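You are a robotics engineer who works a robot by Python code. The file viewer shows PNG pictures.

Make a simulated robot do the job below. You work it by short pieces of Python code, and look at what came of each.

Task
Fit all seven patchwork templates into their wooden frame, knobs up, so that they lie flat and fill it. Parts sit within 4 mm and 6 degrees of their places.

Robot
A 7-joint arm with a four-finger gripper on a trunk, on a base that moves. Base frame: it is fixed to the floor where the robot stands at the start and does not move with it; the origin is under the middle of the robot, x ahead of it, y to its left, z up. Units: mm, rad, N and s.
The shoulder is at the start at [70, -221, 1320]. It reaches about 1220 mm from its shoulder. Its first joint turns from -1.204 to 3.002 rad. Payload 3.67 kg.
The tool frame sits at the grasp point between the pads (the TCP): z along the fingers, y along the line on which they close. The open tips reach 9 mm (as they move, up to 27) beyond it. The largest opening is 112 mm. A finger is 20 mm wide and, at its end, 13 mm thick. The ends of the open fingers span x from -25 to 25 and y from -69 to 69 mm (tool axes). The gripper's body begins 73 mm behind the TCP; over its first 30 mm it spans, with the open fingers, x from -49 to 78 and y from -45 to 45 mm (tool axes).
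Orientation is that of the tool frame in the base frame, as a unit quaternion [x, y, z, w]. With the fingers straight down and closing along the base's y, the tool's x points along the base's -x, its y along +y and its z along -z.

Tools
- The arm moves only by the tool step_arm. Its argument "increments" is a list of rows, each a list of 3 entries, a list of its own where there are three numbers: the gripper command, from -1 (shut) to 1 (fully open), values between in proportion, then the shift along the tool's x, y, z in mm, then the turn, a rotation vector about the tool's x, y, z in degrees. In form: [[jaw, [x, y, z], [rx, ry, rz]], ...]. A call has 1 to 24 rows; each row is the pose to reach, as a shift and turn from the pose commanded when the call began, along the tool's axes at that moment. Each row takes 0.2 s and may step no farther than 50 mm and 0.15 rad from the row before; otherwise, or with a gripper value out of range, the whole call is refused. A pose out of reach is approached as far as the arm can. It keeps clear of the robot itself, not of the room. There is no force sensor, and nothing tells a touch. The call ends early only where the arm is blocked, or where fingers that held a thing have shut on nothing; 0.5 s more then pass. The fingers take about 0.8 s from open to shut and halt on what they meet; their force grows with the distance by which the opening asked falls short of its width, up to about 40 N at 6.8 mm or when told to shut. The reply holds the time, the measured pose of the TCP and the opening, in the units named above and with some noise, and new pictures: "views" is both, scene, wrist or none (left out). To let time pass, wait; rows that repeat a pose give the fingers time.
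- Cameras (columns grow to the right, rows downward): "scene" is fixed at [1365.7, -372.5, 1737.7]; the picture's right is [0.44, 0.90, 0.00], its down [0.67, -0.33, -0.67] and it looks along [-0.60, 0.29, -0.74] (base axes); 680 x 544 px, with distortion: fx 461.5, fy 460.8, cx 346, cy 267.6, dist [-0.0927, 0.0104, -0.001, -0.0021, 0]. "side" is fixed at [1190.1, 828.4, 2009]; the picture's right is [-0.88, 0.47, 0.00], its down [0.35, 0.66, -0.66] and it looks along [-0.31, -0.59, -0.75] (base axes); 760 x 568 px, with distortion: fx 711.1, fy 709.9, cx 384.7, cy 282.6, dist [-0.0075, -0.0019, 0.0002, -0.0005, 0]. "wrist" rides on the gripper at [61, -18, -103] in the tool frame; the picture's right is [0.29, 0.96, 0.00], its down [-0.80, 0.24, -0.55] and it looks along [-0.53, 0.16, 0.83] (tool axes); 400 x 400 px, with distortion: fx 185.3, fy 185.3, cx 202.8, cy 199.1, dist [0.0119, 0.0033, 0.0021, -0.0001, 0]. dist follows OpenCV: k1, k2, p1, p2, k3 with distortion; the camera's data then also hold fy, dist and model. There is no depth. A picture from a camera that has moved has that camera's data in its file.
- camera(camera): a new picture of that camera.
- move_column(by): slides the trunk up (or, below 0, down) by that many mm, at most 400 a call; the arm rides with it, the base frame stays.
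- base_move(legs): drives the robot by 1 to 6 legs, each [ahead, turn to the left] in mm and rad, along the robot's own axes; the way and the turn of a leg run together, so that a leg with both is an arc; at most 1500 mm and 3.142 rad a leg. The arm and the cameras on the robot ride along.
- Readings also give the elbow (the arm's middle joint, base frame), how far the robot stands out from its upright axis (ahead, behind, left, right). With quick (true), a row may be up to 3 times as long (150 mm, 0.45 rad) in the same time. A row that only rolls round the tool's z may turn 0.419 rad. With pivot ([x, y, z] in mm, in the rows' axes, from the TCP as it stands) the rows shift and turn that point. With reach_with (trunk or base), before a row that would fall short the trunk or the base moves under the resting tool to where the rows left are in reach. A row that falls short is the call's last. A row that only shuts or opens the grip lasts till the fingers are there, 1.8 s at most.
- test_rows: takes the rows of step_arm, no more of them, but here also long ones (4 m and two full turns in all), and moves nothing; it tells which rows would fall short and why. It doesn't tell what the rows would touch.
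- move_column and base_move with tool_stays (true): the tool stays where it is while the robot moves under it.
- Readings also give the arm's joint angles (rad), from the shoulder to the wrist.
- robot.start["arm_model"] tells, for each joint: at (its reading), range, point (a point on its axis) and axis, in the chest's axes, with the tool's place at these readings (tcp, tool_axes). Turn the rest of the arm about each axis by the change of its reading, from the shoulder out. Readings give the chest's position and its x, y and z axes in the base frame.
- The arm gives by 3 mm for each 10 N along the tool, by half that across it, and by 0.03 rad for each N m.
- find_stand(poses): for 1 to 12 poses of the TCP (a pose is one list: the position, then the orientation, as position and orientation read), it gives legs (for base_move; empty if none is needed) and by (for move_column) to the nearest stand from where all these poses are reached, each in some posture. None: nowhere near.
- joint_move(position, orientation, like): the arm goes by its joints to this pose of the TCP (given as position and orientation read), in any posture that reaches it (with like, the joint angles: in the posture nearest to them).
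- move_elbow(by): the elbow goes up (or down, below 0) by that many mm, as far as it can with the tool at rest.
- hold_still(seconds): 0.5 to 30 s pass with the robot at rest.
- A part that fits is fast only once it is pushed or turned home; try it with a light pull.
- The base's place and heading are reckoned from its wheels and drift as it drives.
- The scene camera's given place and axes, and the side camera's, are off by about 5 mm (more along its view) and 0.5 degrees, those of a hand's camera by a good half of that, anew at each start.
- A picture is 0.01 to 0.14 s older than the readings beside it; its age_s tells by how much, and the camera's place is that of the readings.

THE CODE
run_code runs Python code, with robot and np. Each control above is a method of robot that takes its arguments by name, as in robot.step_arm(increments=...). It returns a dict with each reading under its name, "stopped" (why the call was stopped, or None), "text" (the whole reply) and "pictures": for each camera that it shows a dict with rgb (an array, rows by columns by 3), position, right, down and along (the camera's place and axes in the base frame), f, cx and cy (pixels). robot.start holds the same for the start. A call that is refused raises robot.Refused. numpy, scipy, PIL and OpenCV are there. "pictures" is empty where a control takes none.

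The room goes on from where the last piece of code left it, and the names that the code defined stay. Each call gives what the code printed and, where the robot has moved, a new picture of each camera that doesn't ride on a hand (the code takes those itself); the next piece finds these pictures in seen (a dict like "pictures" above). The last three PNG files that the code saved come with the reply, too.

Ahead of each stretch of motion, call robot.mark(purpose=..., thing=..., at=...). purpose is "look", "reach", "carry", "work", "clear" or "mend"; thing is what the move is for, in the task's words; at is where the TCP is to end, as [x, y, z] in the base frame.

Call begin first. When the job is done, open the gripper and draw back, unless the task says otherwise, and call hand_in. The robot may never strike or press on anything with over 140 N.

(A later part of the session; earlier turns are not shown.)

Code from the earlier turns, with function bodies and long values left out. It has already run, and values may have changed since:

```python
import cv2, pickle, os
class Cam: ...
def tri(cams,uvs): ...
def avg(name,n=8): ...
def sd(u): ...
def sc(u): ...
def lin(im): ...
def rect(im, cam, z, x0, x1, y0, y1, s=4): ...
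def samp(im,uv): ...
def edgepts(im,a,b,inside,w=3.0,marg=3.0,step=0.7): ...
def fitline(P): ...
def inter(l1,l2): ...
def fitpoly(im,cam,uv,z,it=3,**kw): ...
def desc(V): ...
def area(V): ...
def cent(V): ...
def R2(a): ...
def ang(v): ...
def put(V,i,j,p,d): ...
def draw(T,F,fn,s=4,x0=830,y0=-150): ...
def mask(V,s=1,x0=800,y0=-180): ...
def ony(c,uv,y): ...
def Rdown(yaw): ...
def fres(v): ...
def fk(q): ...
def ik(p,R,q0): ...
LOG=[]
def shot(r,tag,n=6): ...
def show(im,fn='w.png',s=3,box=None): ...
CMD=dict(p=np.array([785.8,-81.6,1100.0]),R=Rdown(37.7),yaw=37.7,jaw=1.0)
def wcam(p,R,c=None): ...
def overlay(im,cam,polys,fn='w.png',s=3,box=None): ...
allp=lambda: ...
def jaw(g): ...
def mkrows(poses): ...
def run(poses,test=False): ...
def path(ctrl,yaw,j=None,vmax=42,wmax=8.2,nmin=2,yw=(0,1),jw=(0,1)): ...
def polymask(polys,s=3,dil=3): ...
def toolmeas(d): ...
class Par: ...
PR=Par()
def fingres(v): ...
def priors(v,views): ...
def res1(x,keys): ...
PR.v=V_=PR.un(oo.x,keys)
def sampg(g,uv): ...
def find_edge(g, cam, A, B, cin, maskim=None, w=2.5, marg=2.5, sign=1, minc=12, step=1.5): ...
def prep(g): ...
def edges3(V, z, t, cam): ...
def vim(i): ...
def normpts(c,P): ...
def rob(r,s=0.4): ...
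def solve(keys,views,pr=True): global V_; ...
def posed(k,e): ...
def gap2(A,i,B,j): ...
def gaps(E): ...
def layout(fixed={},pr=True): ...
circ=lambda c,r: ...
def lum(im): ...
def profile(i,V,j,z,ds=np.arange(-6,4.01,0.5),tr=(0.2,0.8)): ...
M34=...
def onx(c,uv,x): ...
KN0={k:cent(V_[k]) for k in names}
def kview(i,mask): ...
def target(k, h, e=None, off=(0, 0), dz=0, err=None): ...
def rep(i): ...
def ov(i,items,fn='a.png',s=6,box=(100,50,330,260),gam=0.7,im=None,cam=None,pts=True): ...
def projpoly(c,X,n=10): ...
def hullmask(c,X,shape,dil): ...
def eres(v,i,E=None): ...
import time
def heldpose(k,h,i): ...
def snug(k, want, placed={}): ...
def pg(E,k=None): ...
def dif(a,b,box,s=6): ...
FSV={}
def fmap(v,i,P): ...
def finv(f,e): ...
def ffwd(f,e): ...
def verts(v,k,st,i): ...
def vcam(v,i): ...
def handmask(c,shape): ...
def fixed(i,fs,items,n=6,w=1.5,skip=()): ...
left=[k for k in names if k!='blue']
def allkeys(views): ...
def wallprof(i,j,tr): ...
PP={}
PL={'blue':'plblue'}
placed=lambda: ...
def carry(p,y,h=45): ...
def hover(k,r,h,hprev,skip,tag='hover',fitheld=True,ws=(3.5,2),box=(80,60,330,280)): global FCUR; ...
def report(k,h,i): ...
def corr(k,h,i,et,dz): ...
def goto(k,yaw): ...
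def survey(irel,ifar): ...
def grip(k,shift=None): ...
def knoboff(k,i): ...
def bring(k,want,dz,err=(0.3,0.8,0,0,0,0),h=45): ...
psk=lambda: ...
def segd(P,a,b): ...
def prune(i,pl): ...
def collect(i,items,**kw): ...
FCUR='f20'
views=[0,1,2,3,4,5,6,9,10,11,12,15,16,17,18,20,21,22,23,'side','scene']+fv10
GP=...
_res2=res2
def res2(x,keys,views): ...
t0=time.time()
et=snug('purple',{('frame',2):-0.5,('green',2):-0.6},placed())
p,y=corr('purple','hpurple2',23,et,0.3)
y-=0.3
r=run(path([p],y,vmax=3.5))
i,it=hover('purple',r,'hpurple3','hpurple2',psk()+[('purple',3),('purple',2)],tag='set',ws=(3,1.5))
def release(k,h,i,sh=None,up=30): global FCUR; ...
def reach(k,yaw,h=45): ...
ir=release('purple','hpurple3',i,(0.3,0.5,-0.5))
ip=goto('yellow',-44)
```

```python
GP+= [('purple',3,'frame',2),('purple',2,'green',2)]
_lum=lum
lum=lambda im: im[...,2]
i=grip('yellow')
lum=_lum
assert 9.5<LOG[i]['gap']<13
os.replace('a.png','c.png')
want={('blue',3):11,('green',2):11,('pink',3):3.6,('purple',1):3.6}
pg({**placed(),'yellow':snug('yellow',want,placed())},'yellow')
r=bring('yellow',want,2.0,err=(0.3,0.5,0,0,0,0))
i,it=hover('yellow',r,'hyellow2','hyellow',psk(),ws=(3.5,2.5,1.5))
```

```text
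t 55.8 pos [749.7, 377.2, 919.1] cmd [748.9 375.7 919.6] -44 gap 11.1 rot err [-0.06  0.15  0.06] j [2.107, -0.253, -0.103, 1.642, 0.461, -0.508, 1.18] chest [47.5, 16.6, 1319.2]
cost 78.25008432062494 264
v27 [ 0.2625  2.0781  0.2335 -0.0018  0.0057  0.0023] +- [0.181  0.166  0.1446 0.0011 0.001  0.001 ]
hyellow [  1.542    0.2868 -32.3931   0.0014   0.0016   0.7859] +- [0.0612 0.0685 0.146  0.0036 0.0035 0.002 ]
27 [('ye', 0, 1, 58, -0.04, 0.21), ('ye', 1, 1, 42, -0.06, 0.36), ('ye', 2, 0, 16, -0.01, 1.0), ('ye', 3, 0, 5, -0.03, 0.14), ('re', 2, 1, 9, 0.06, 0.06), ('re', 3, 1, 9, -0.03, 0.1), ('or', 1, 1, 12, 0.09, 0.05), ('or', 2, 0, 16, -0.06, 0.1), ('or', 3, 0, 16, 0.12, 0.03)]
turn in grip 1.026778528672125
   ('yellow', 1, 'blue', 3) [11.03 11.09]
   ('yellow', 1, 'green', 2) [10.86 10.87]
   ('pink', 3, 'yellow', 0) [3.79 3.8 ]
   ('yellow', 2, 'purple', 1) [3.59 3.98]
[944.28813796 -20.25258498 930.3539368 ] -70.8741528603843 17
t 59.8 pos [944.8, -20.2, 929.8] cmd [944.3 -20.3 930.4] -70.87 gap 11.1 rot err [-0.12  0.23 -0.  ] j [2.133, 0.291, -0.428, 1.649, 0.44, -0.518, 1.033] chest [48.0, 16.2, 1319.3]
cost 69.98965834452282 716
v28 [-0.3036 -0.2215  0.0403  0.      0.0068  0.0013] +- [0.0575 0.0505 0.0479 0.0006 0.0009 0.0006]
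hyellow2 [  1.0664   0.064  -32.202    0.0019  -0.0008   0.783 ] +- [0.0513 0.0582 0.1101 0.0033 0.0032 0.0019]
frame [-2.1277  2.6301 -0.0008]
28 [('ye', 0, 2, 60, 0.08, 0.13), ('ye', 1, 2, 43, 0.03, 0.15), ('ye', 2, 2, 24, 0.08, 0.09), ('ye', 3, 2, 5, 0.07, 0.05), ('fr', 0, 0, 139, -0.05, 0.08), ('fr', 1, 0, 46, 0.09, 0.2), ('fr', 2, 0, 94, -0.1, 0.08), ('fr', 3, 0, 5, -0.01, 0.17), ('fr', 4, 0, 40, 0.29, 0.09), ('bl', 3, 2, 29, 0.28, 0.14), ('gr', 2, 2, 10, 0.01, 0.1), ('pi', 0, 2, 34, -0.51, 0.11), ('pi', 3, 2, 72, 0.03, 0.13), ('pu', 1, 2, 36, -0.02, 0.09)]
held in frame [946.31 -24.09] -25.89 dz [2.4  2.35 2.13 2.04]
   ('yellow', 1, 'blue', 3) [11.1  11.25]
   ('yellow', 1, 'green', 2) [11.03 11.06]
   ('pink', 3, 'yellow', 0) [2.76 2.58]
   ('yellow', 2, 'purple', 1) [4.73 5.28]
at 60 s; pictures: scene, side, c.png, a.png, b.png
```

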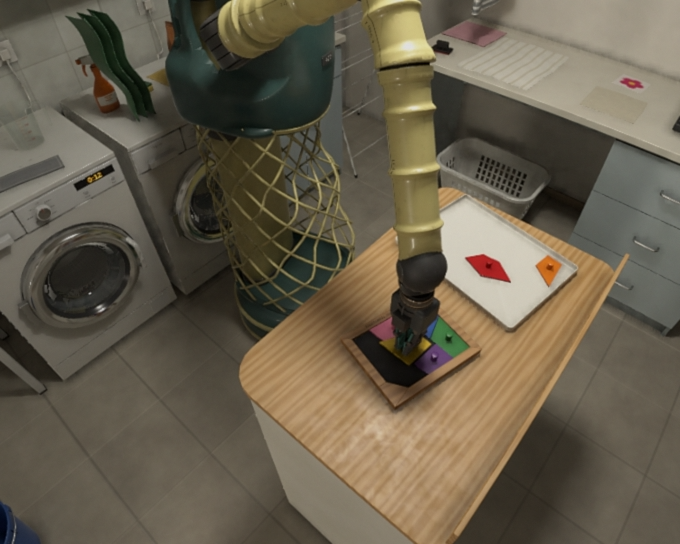

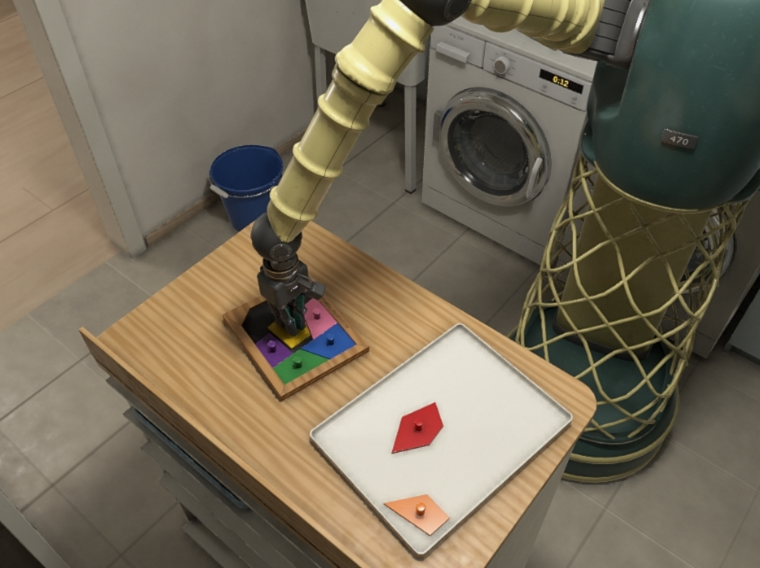

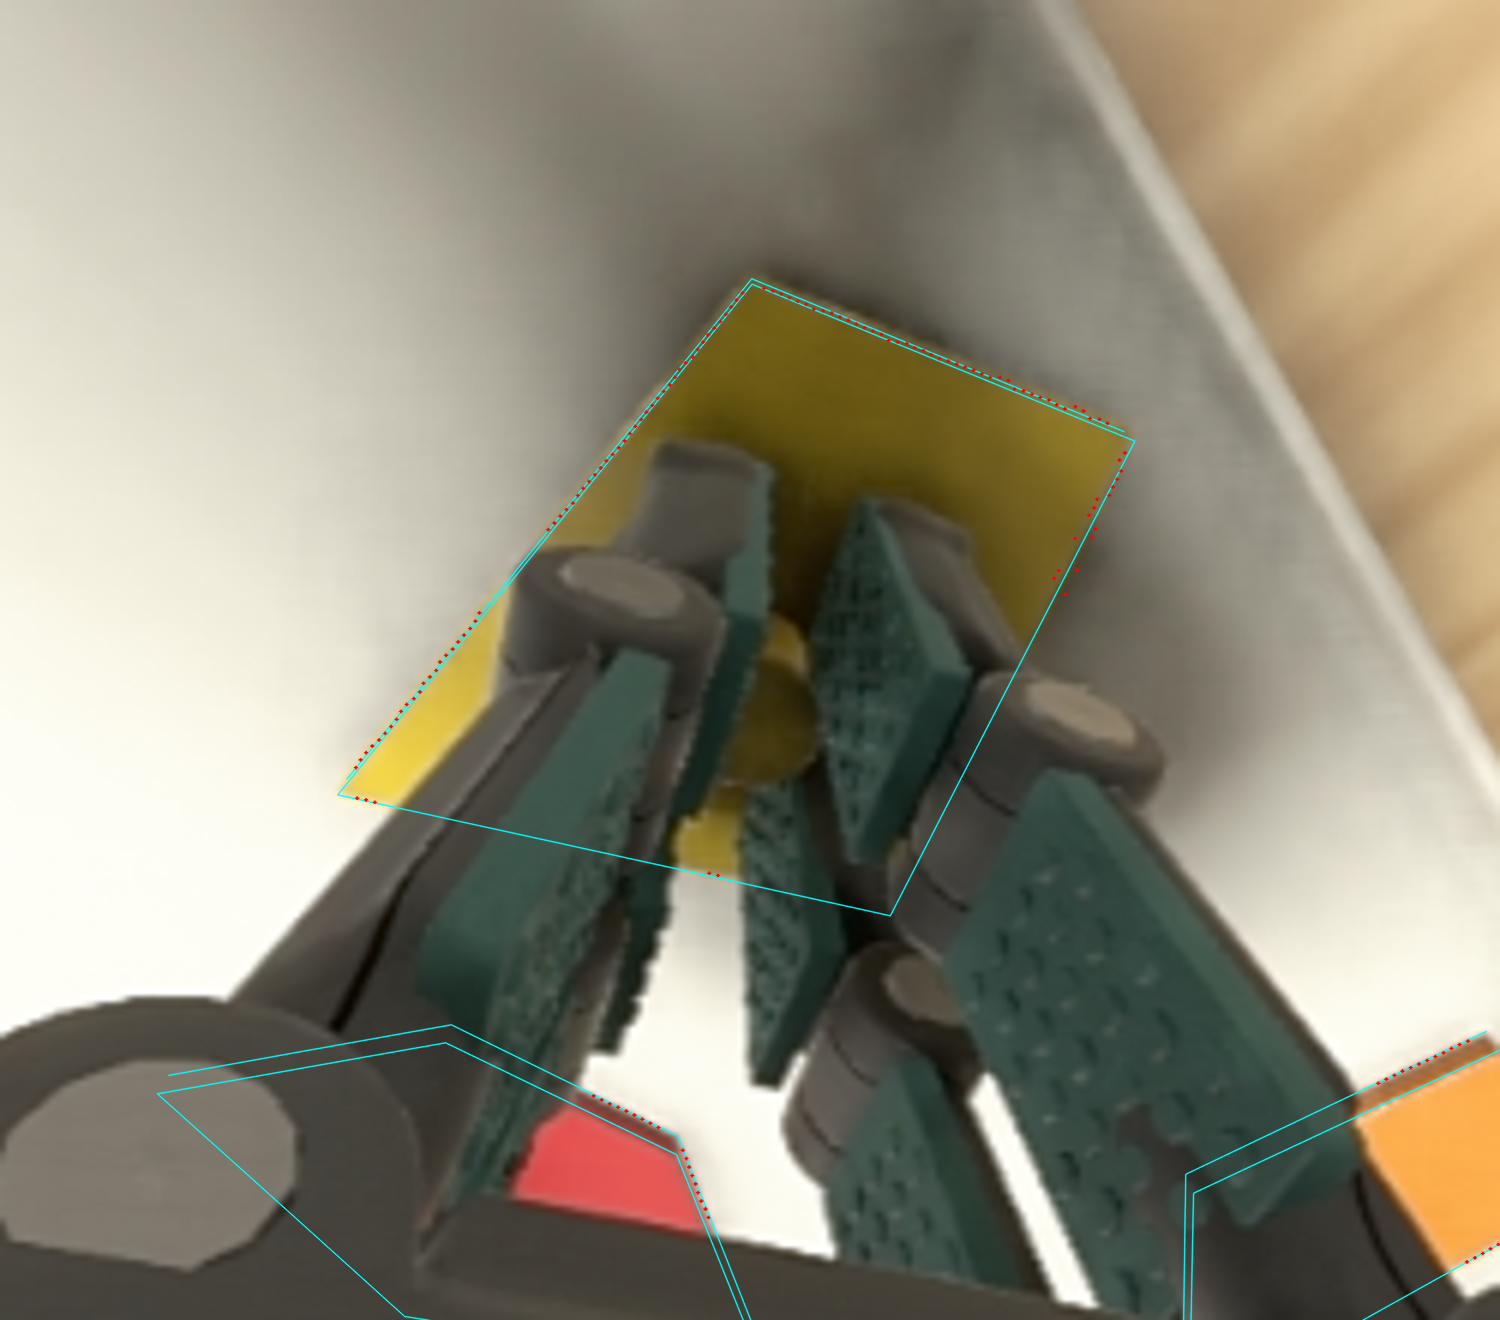

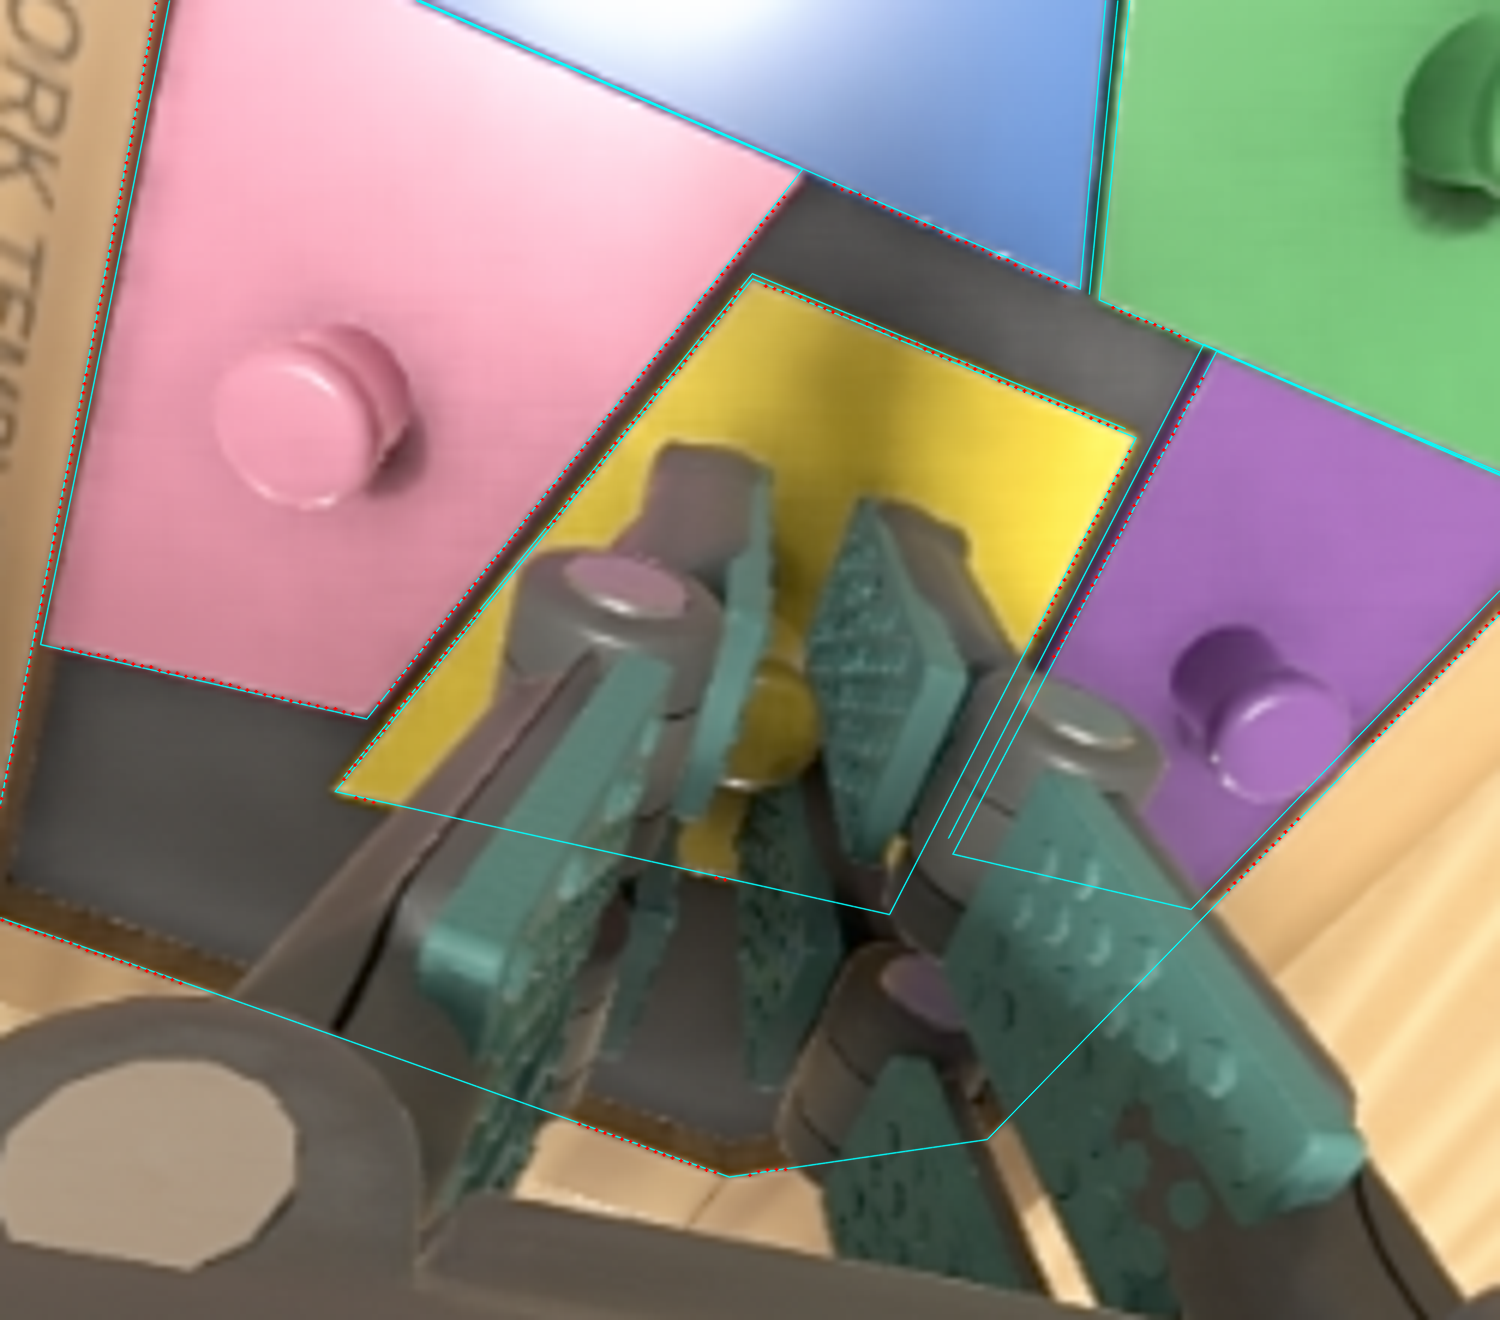

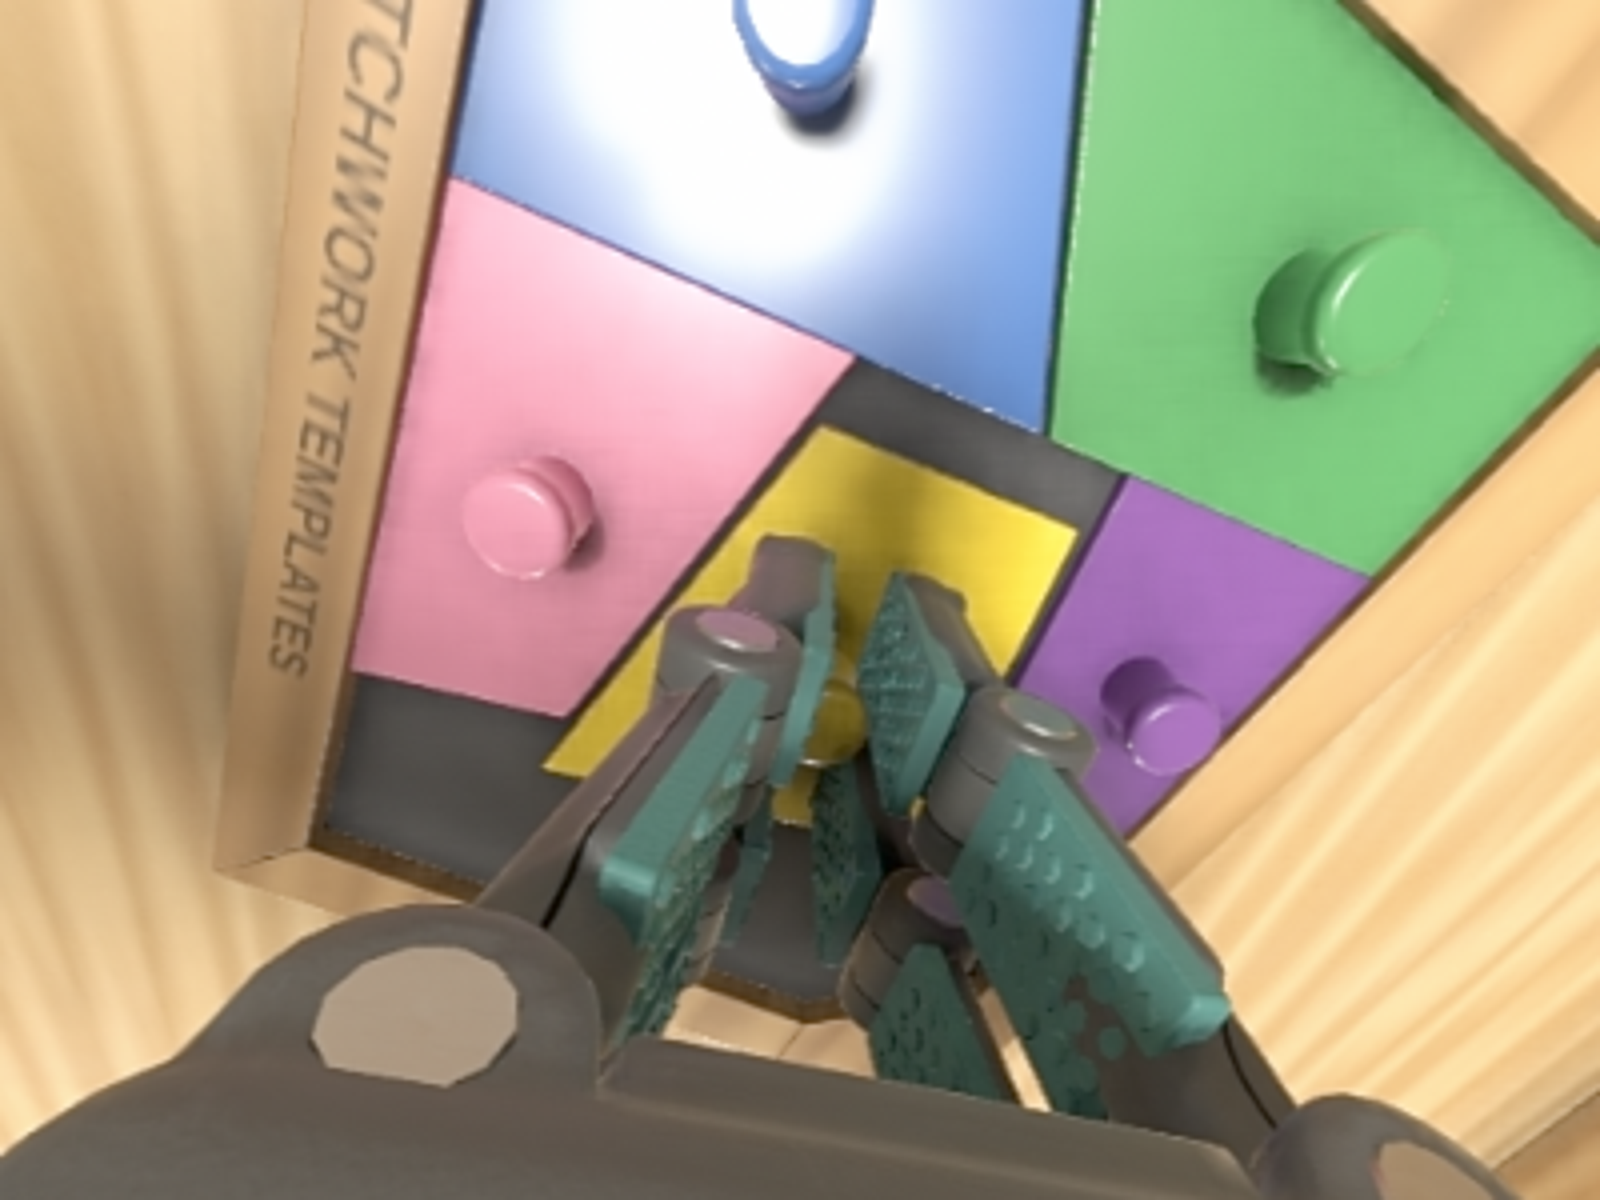

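```python
et=snug('yellow',{('blue',3):-0.8,('green',2):-0.9,('pink',3):1.5,('purple',1):1.1},placed())
p,y=corr('yellow','hyellow2',i,et,0.2); print(p-CMD['p'],y-CMD['yaw'])
r=run(path([p],y,vmax=4.5))
i,it=hover('yellow',r,'hyellow2','hyellow2',psk()+[('yellow',0),('yellow',1),('yellow',2)],tag='set',fitheld=False,ws=(3,1.5))
```

```text
[ 0.08320032 12.40095015 -2.02863202] 0.24610141998941515
t 60.7 pos [946.1, -8.4, 928.9] cmd [944.4  -7.9 928.3] -70.63 gap 11.1 rot err [-0.12  0.23 -0.25] j [2.121, 0.274, -0.421, 1.639, 0.447, -0.522, 1.049] chest [48.1, 16.1, 1319.3]
cost 61.33263777523324 527
v29 [ 0.4408 -1.8573  0.1626  0.0002  0.0075 -0.0031] +- [0.0621 0.0743 0.0482 0.0008 0.0009 0.0006]
frame [-2.1265  2.5804 -0.0006]
29 [('ye', 3, 2, 5, 0.03, 0.05), ('fr', 0, 0, 145, 0.0, 0.1), ('fr', 1, 0, 84, -0.0, 0.32), ('fr', 2, 0, 96, -0.08, 0.1), ('fr', 3, 0, 11, 0.06, 0.1), ('fr', 4, 0, 25, 0.26, 0.12), ('pi', 0, 2, 34, -0.39, 0.1), ('pi', 3, 2, 54, 0.14, 0.14)]
held in frame [947.11 -13.27] -25.91 dz [0.5  0.47 0.22 0.1 ]
   ('yellow', 1, 'blue', 3) [0.9  1.05]
   ('yellow', 1, 'green', 2) [0.83 0.88]
   ('pink', 3, 'yellow', 0) [2.5  2.26]
   ('yellow', 2, 'purple', 1) [0.59 1.26]
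at 61 s; pictures: scene, side, a.png, b.png
```

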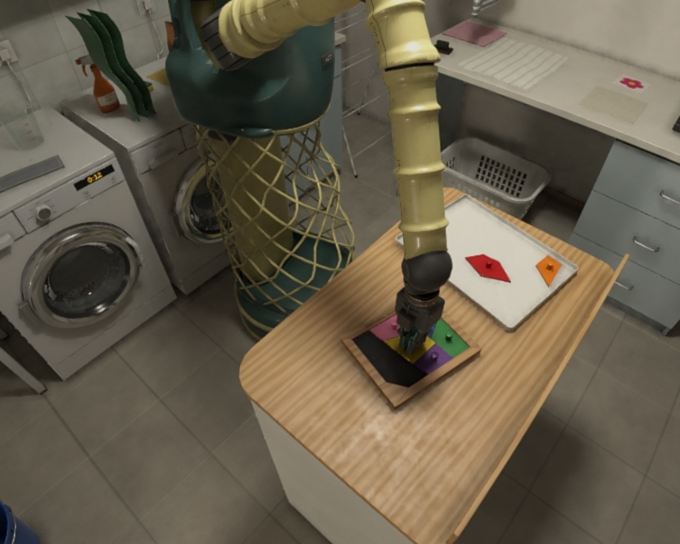

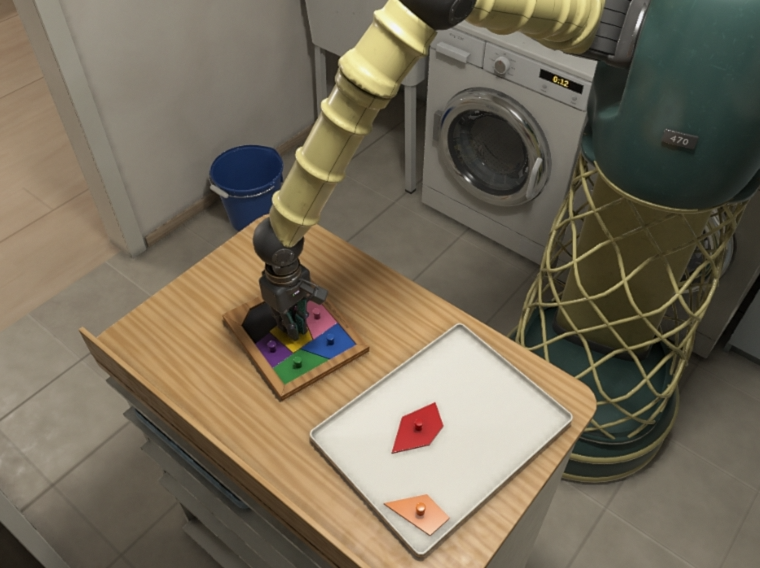

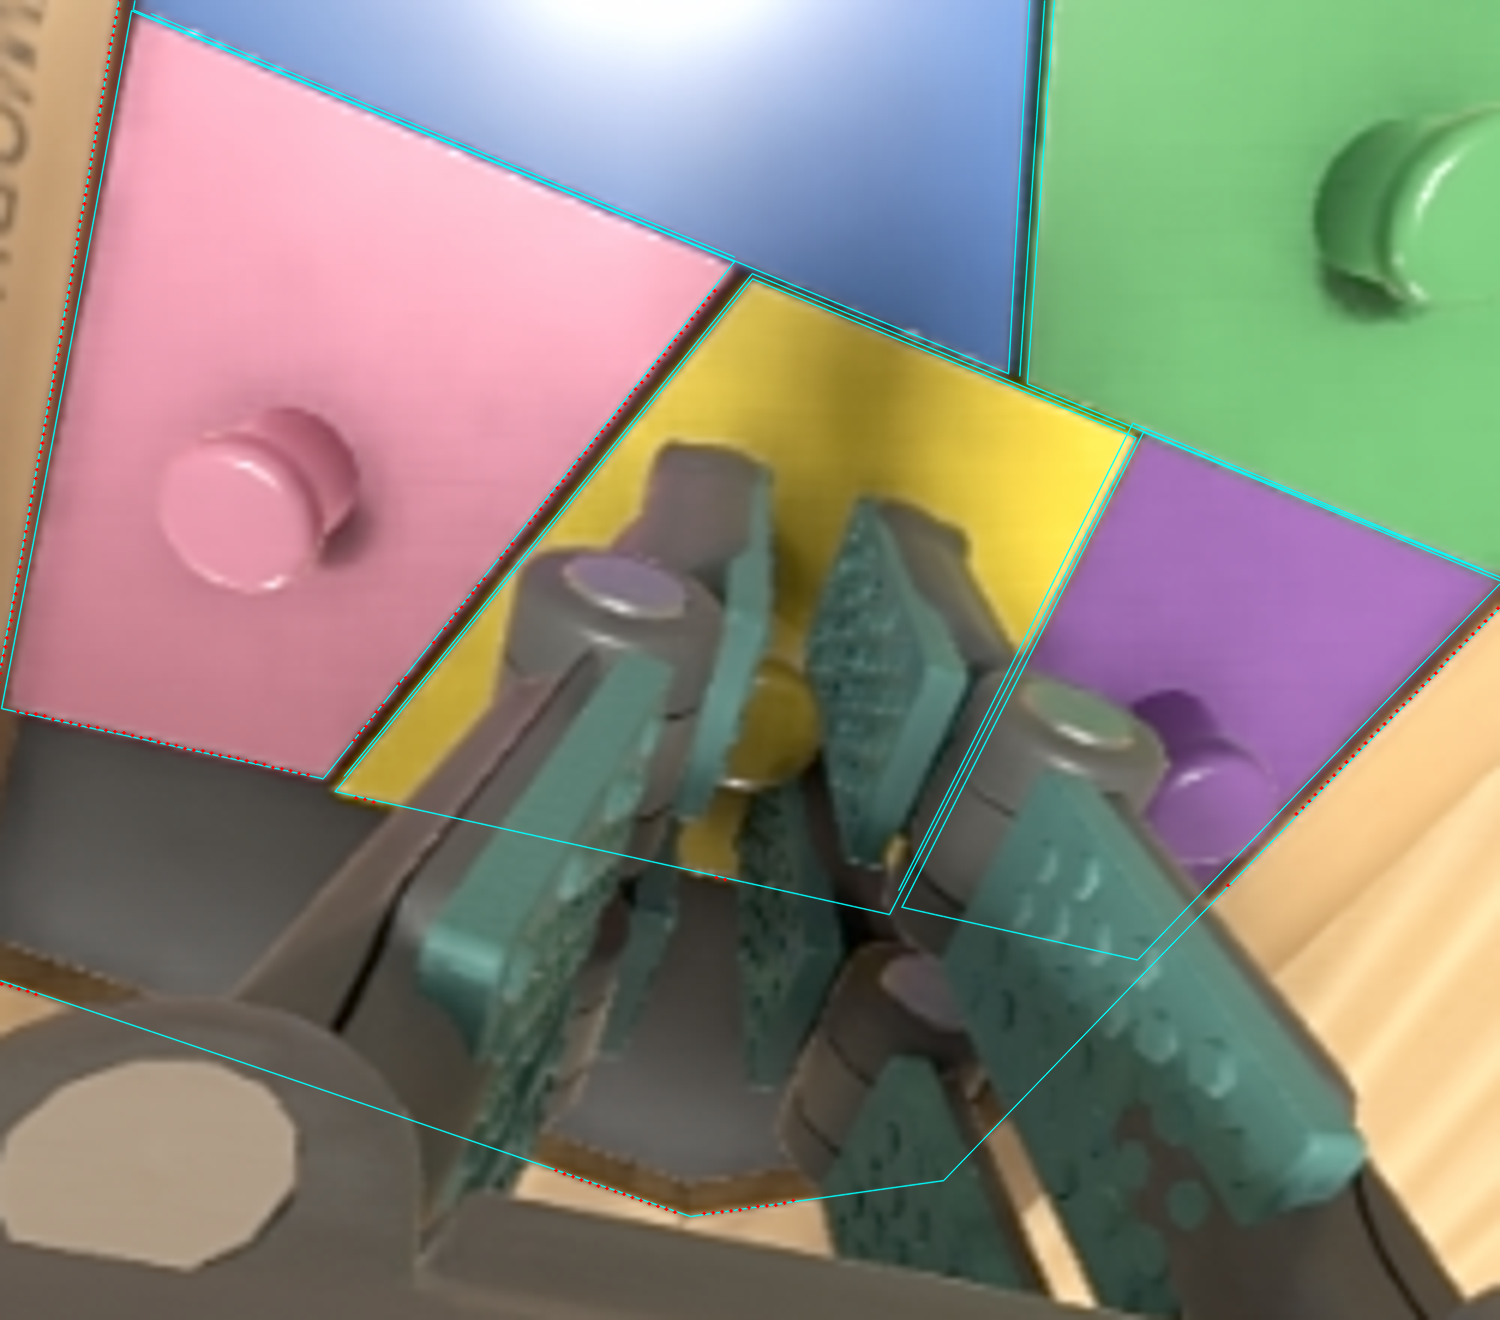

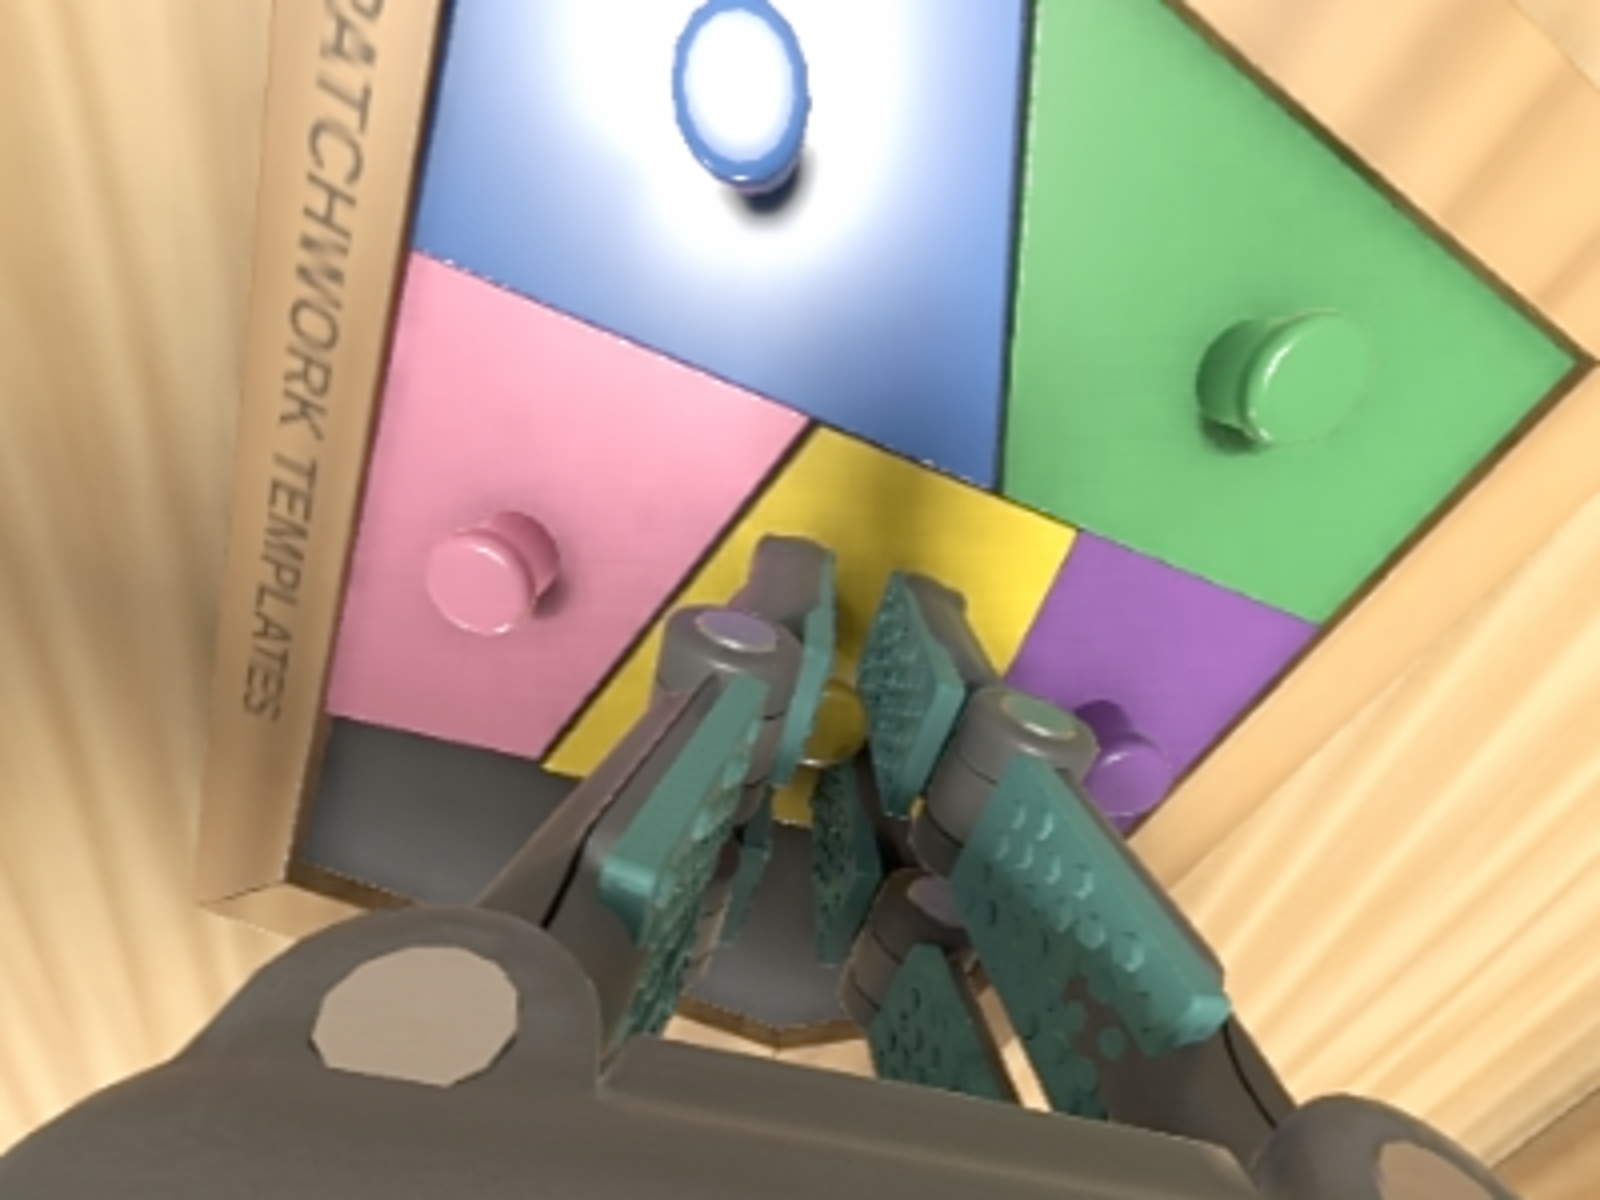

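```python
ir=release('yellow','hyellow2',i,(-0.6,0.85,-0.1))
ip=goto('orange',-62)
fv=survey(ir,ip); print(knoboff('orange',ip))
```

```text
t 62.5 pos [945.2, -7.1, 957.7] cmd [943.8  -7.  958.2] -70.63 gap 33.8 rot err [ 0.25 -0.04 -0.15] j [2.171, 0.26, -0.438, 1.663, 0.442, -0.543, 1.051] chest [47.5, 16.3, 1319.2]
t 66.1 pos [903.5, 424.3, 919.1] cmd [902.6 423.2 919.6] -62 gap 33.8 rot err [-0.14  0.22 -0.26] j [1.892, -0.211, -0.302, 1.159, 0.494, -0.815, 1.492] chest [47.6, 16.5, 1319.3]
cost 73.05899805393092 244
v31 [ 0.4071  2.1169  1.3835  0.0006  0.004  -0.0038] +- [0.0729 0.0662 0.1561 0.001  0.0011 0.0006]
31 [('re', 0, 0, 9, 0.21, 0.08), ('re', 2, 1, 34, 0.24, 0.09), ('re', 3, 1, 37, -0.03, 0.08), ('re', 4, 0, 7, -0.03, 0.06), ('or', 0, 0, 29, -0.37, 0.09), ('or', 1, 1, 5, 0.26, 0.2), ('or', 2, 1, 40, -0.67, 0.37), ('or', 3, 0, 10, 0.14, 0.1)]
cost 44.09058698544051 496
v30 [ 0.1116  0.3941  1.3991  0.0053  0.     -0.0045] +- [0.1147 0.1025 0.0683 0.0009 0.0011 0.0007]
plblue [893.2208  46.4452  -1.2888] +- [0.1442 0.1283 0.0024]
plgreen [969.4446  65.5324  -2.5751] +- [0.1445 0.1314 0.0023]
plpink [889.8548 -23.2345   0.1856] +- [0.1415 0.1167 0.0023]
plpurple [997.9842  11.0936   1.3383] +- [0.1445 0.16   0.0026]
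plyellow [946.2893 -11.8352  -0.4523] +- [0.5627 0.2414 0.0069]
frame [-2.3765  3.4534 -0.0014]
30 [('fr', 0, 0, 135, -0.08, 0.1), ('fr', 1, 0, 90, 0.01, 0.2), ('fr', 2, 0, 74, -0.06, 0.08), ('fr', 3, 0, 15, -0.05, 0.15), ('fr', 4, 0, 32, 0.16, 0.11), ('pi', 0, 2, 22, -0.09, 0.09), ('ye', 3, 2, 24, -0.04, 0.09)]
   ('pink', 1, 'frame', 0) [-0.19  0.07]
   ('blue', 0, 'frame', 0) [0.09 0.15]
   ('blue', 1, 'frame', 1) [0.14 0.13]
   ('green', 0, 'frame', 1) [0.08 0.07]
   ('green', 1, 'frame', 2) [0.1  0.11]
   ('purple', 3, 'frame', 2) [0.18 0.18]
   ('blue', 2, 'green', 3) [2.45 2.1 ]
   ('pink', 2, 'blue', 3) [-0.03 -0.03]
   ('yellow', 1, 'blue', 3) [-0.55 -0.41]
   ('yellow', 1, 'green', 2) [-0.8  -0.76]
   ('purple', 2, 'green', 2) [0.   0.26]
   ('pink', 3, 'yellow', 0) [1.52 1.34]
   ('yellow', 2, 'purple', 1) [0.98 1.71]
[-0.21797645 -0.56909487]
at 66 s; pictures: scene, side, c.png, a.png, b.png
```

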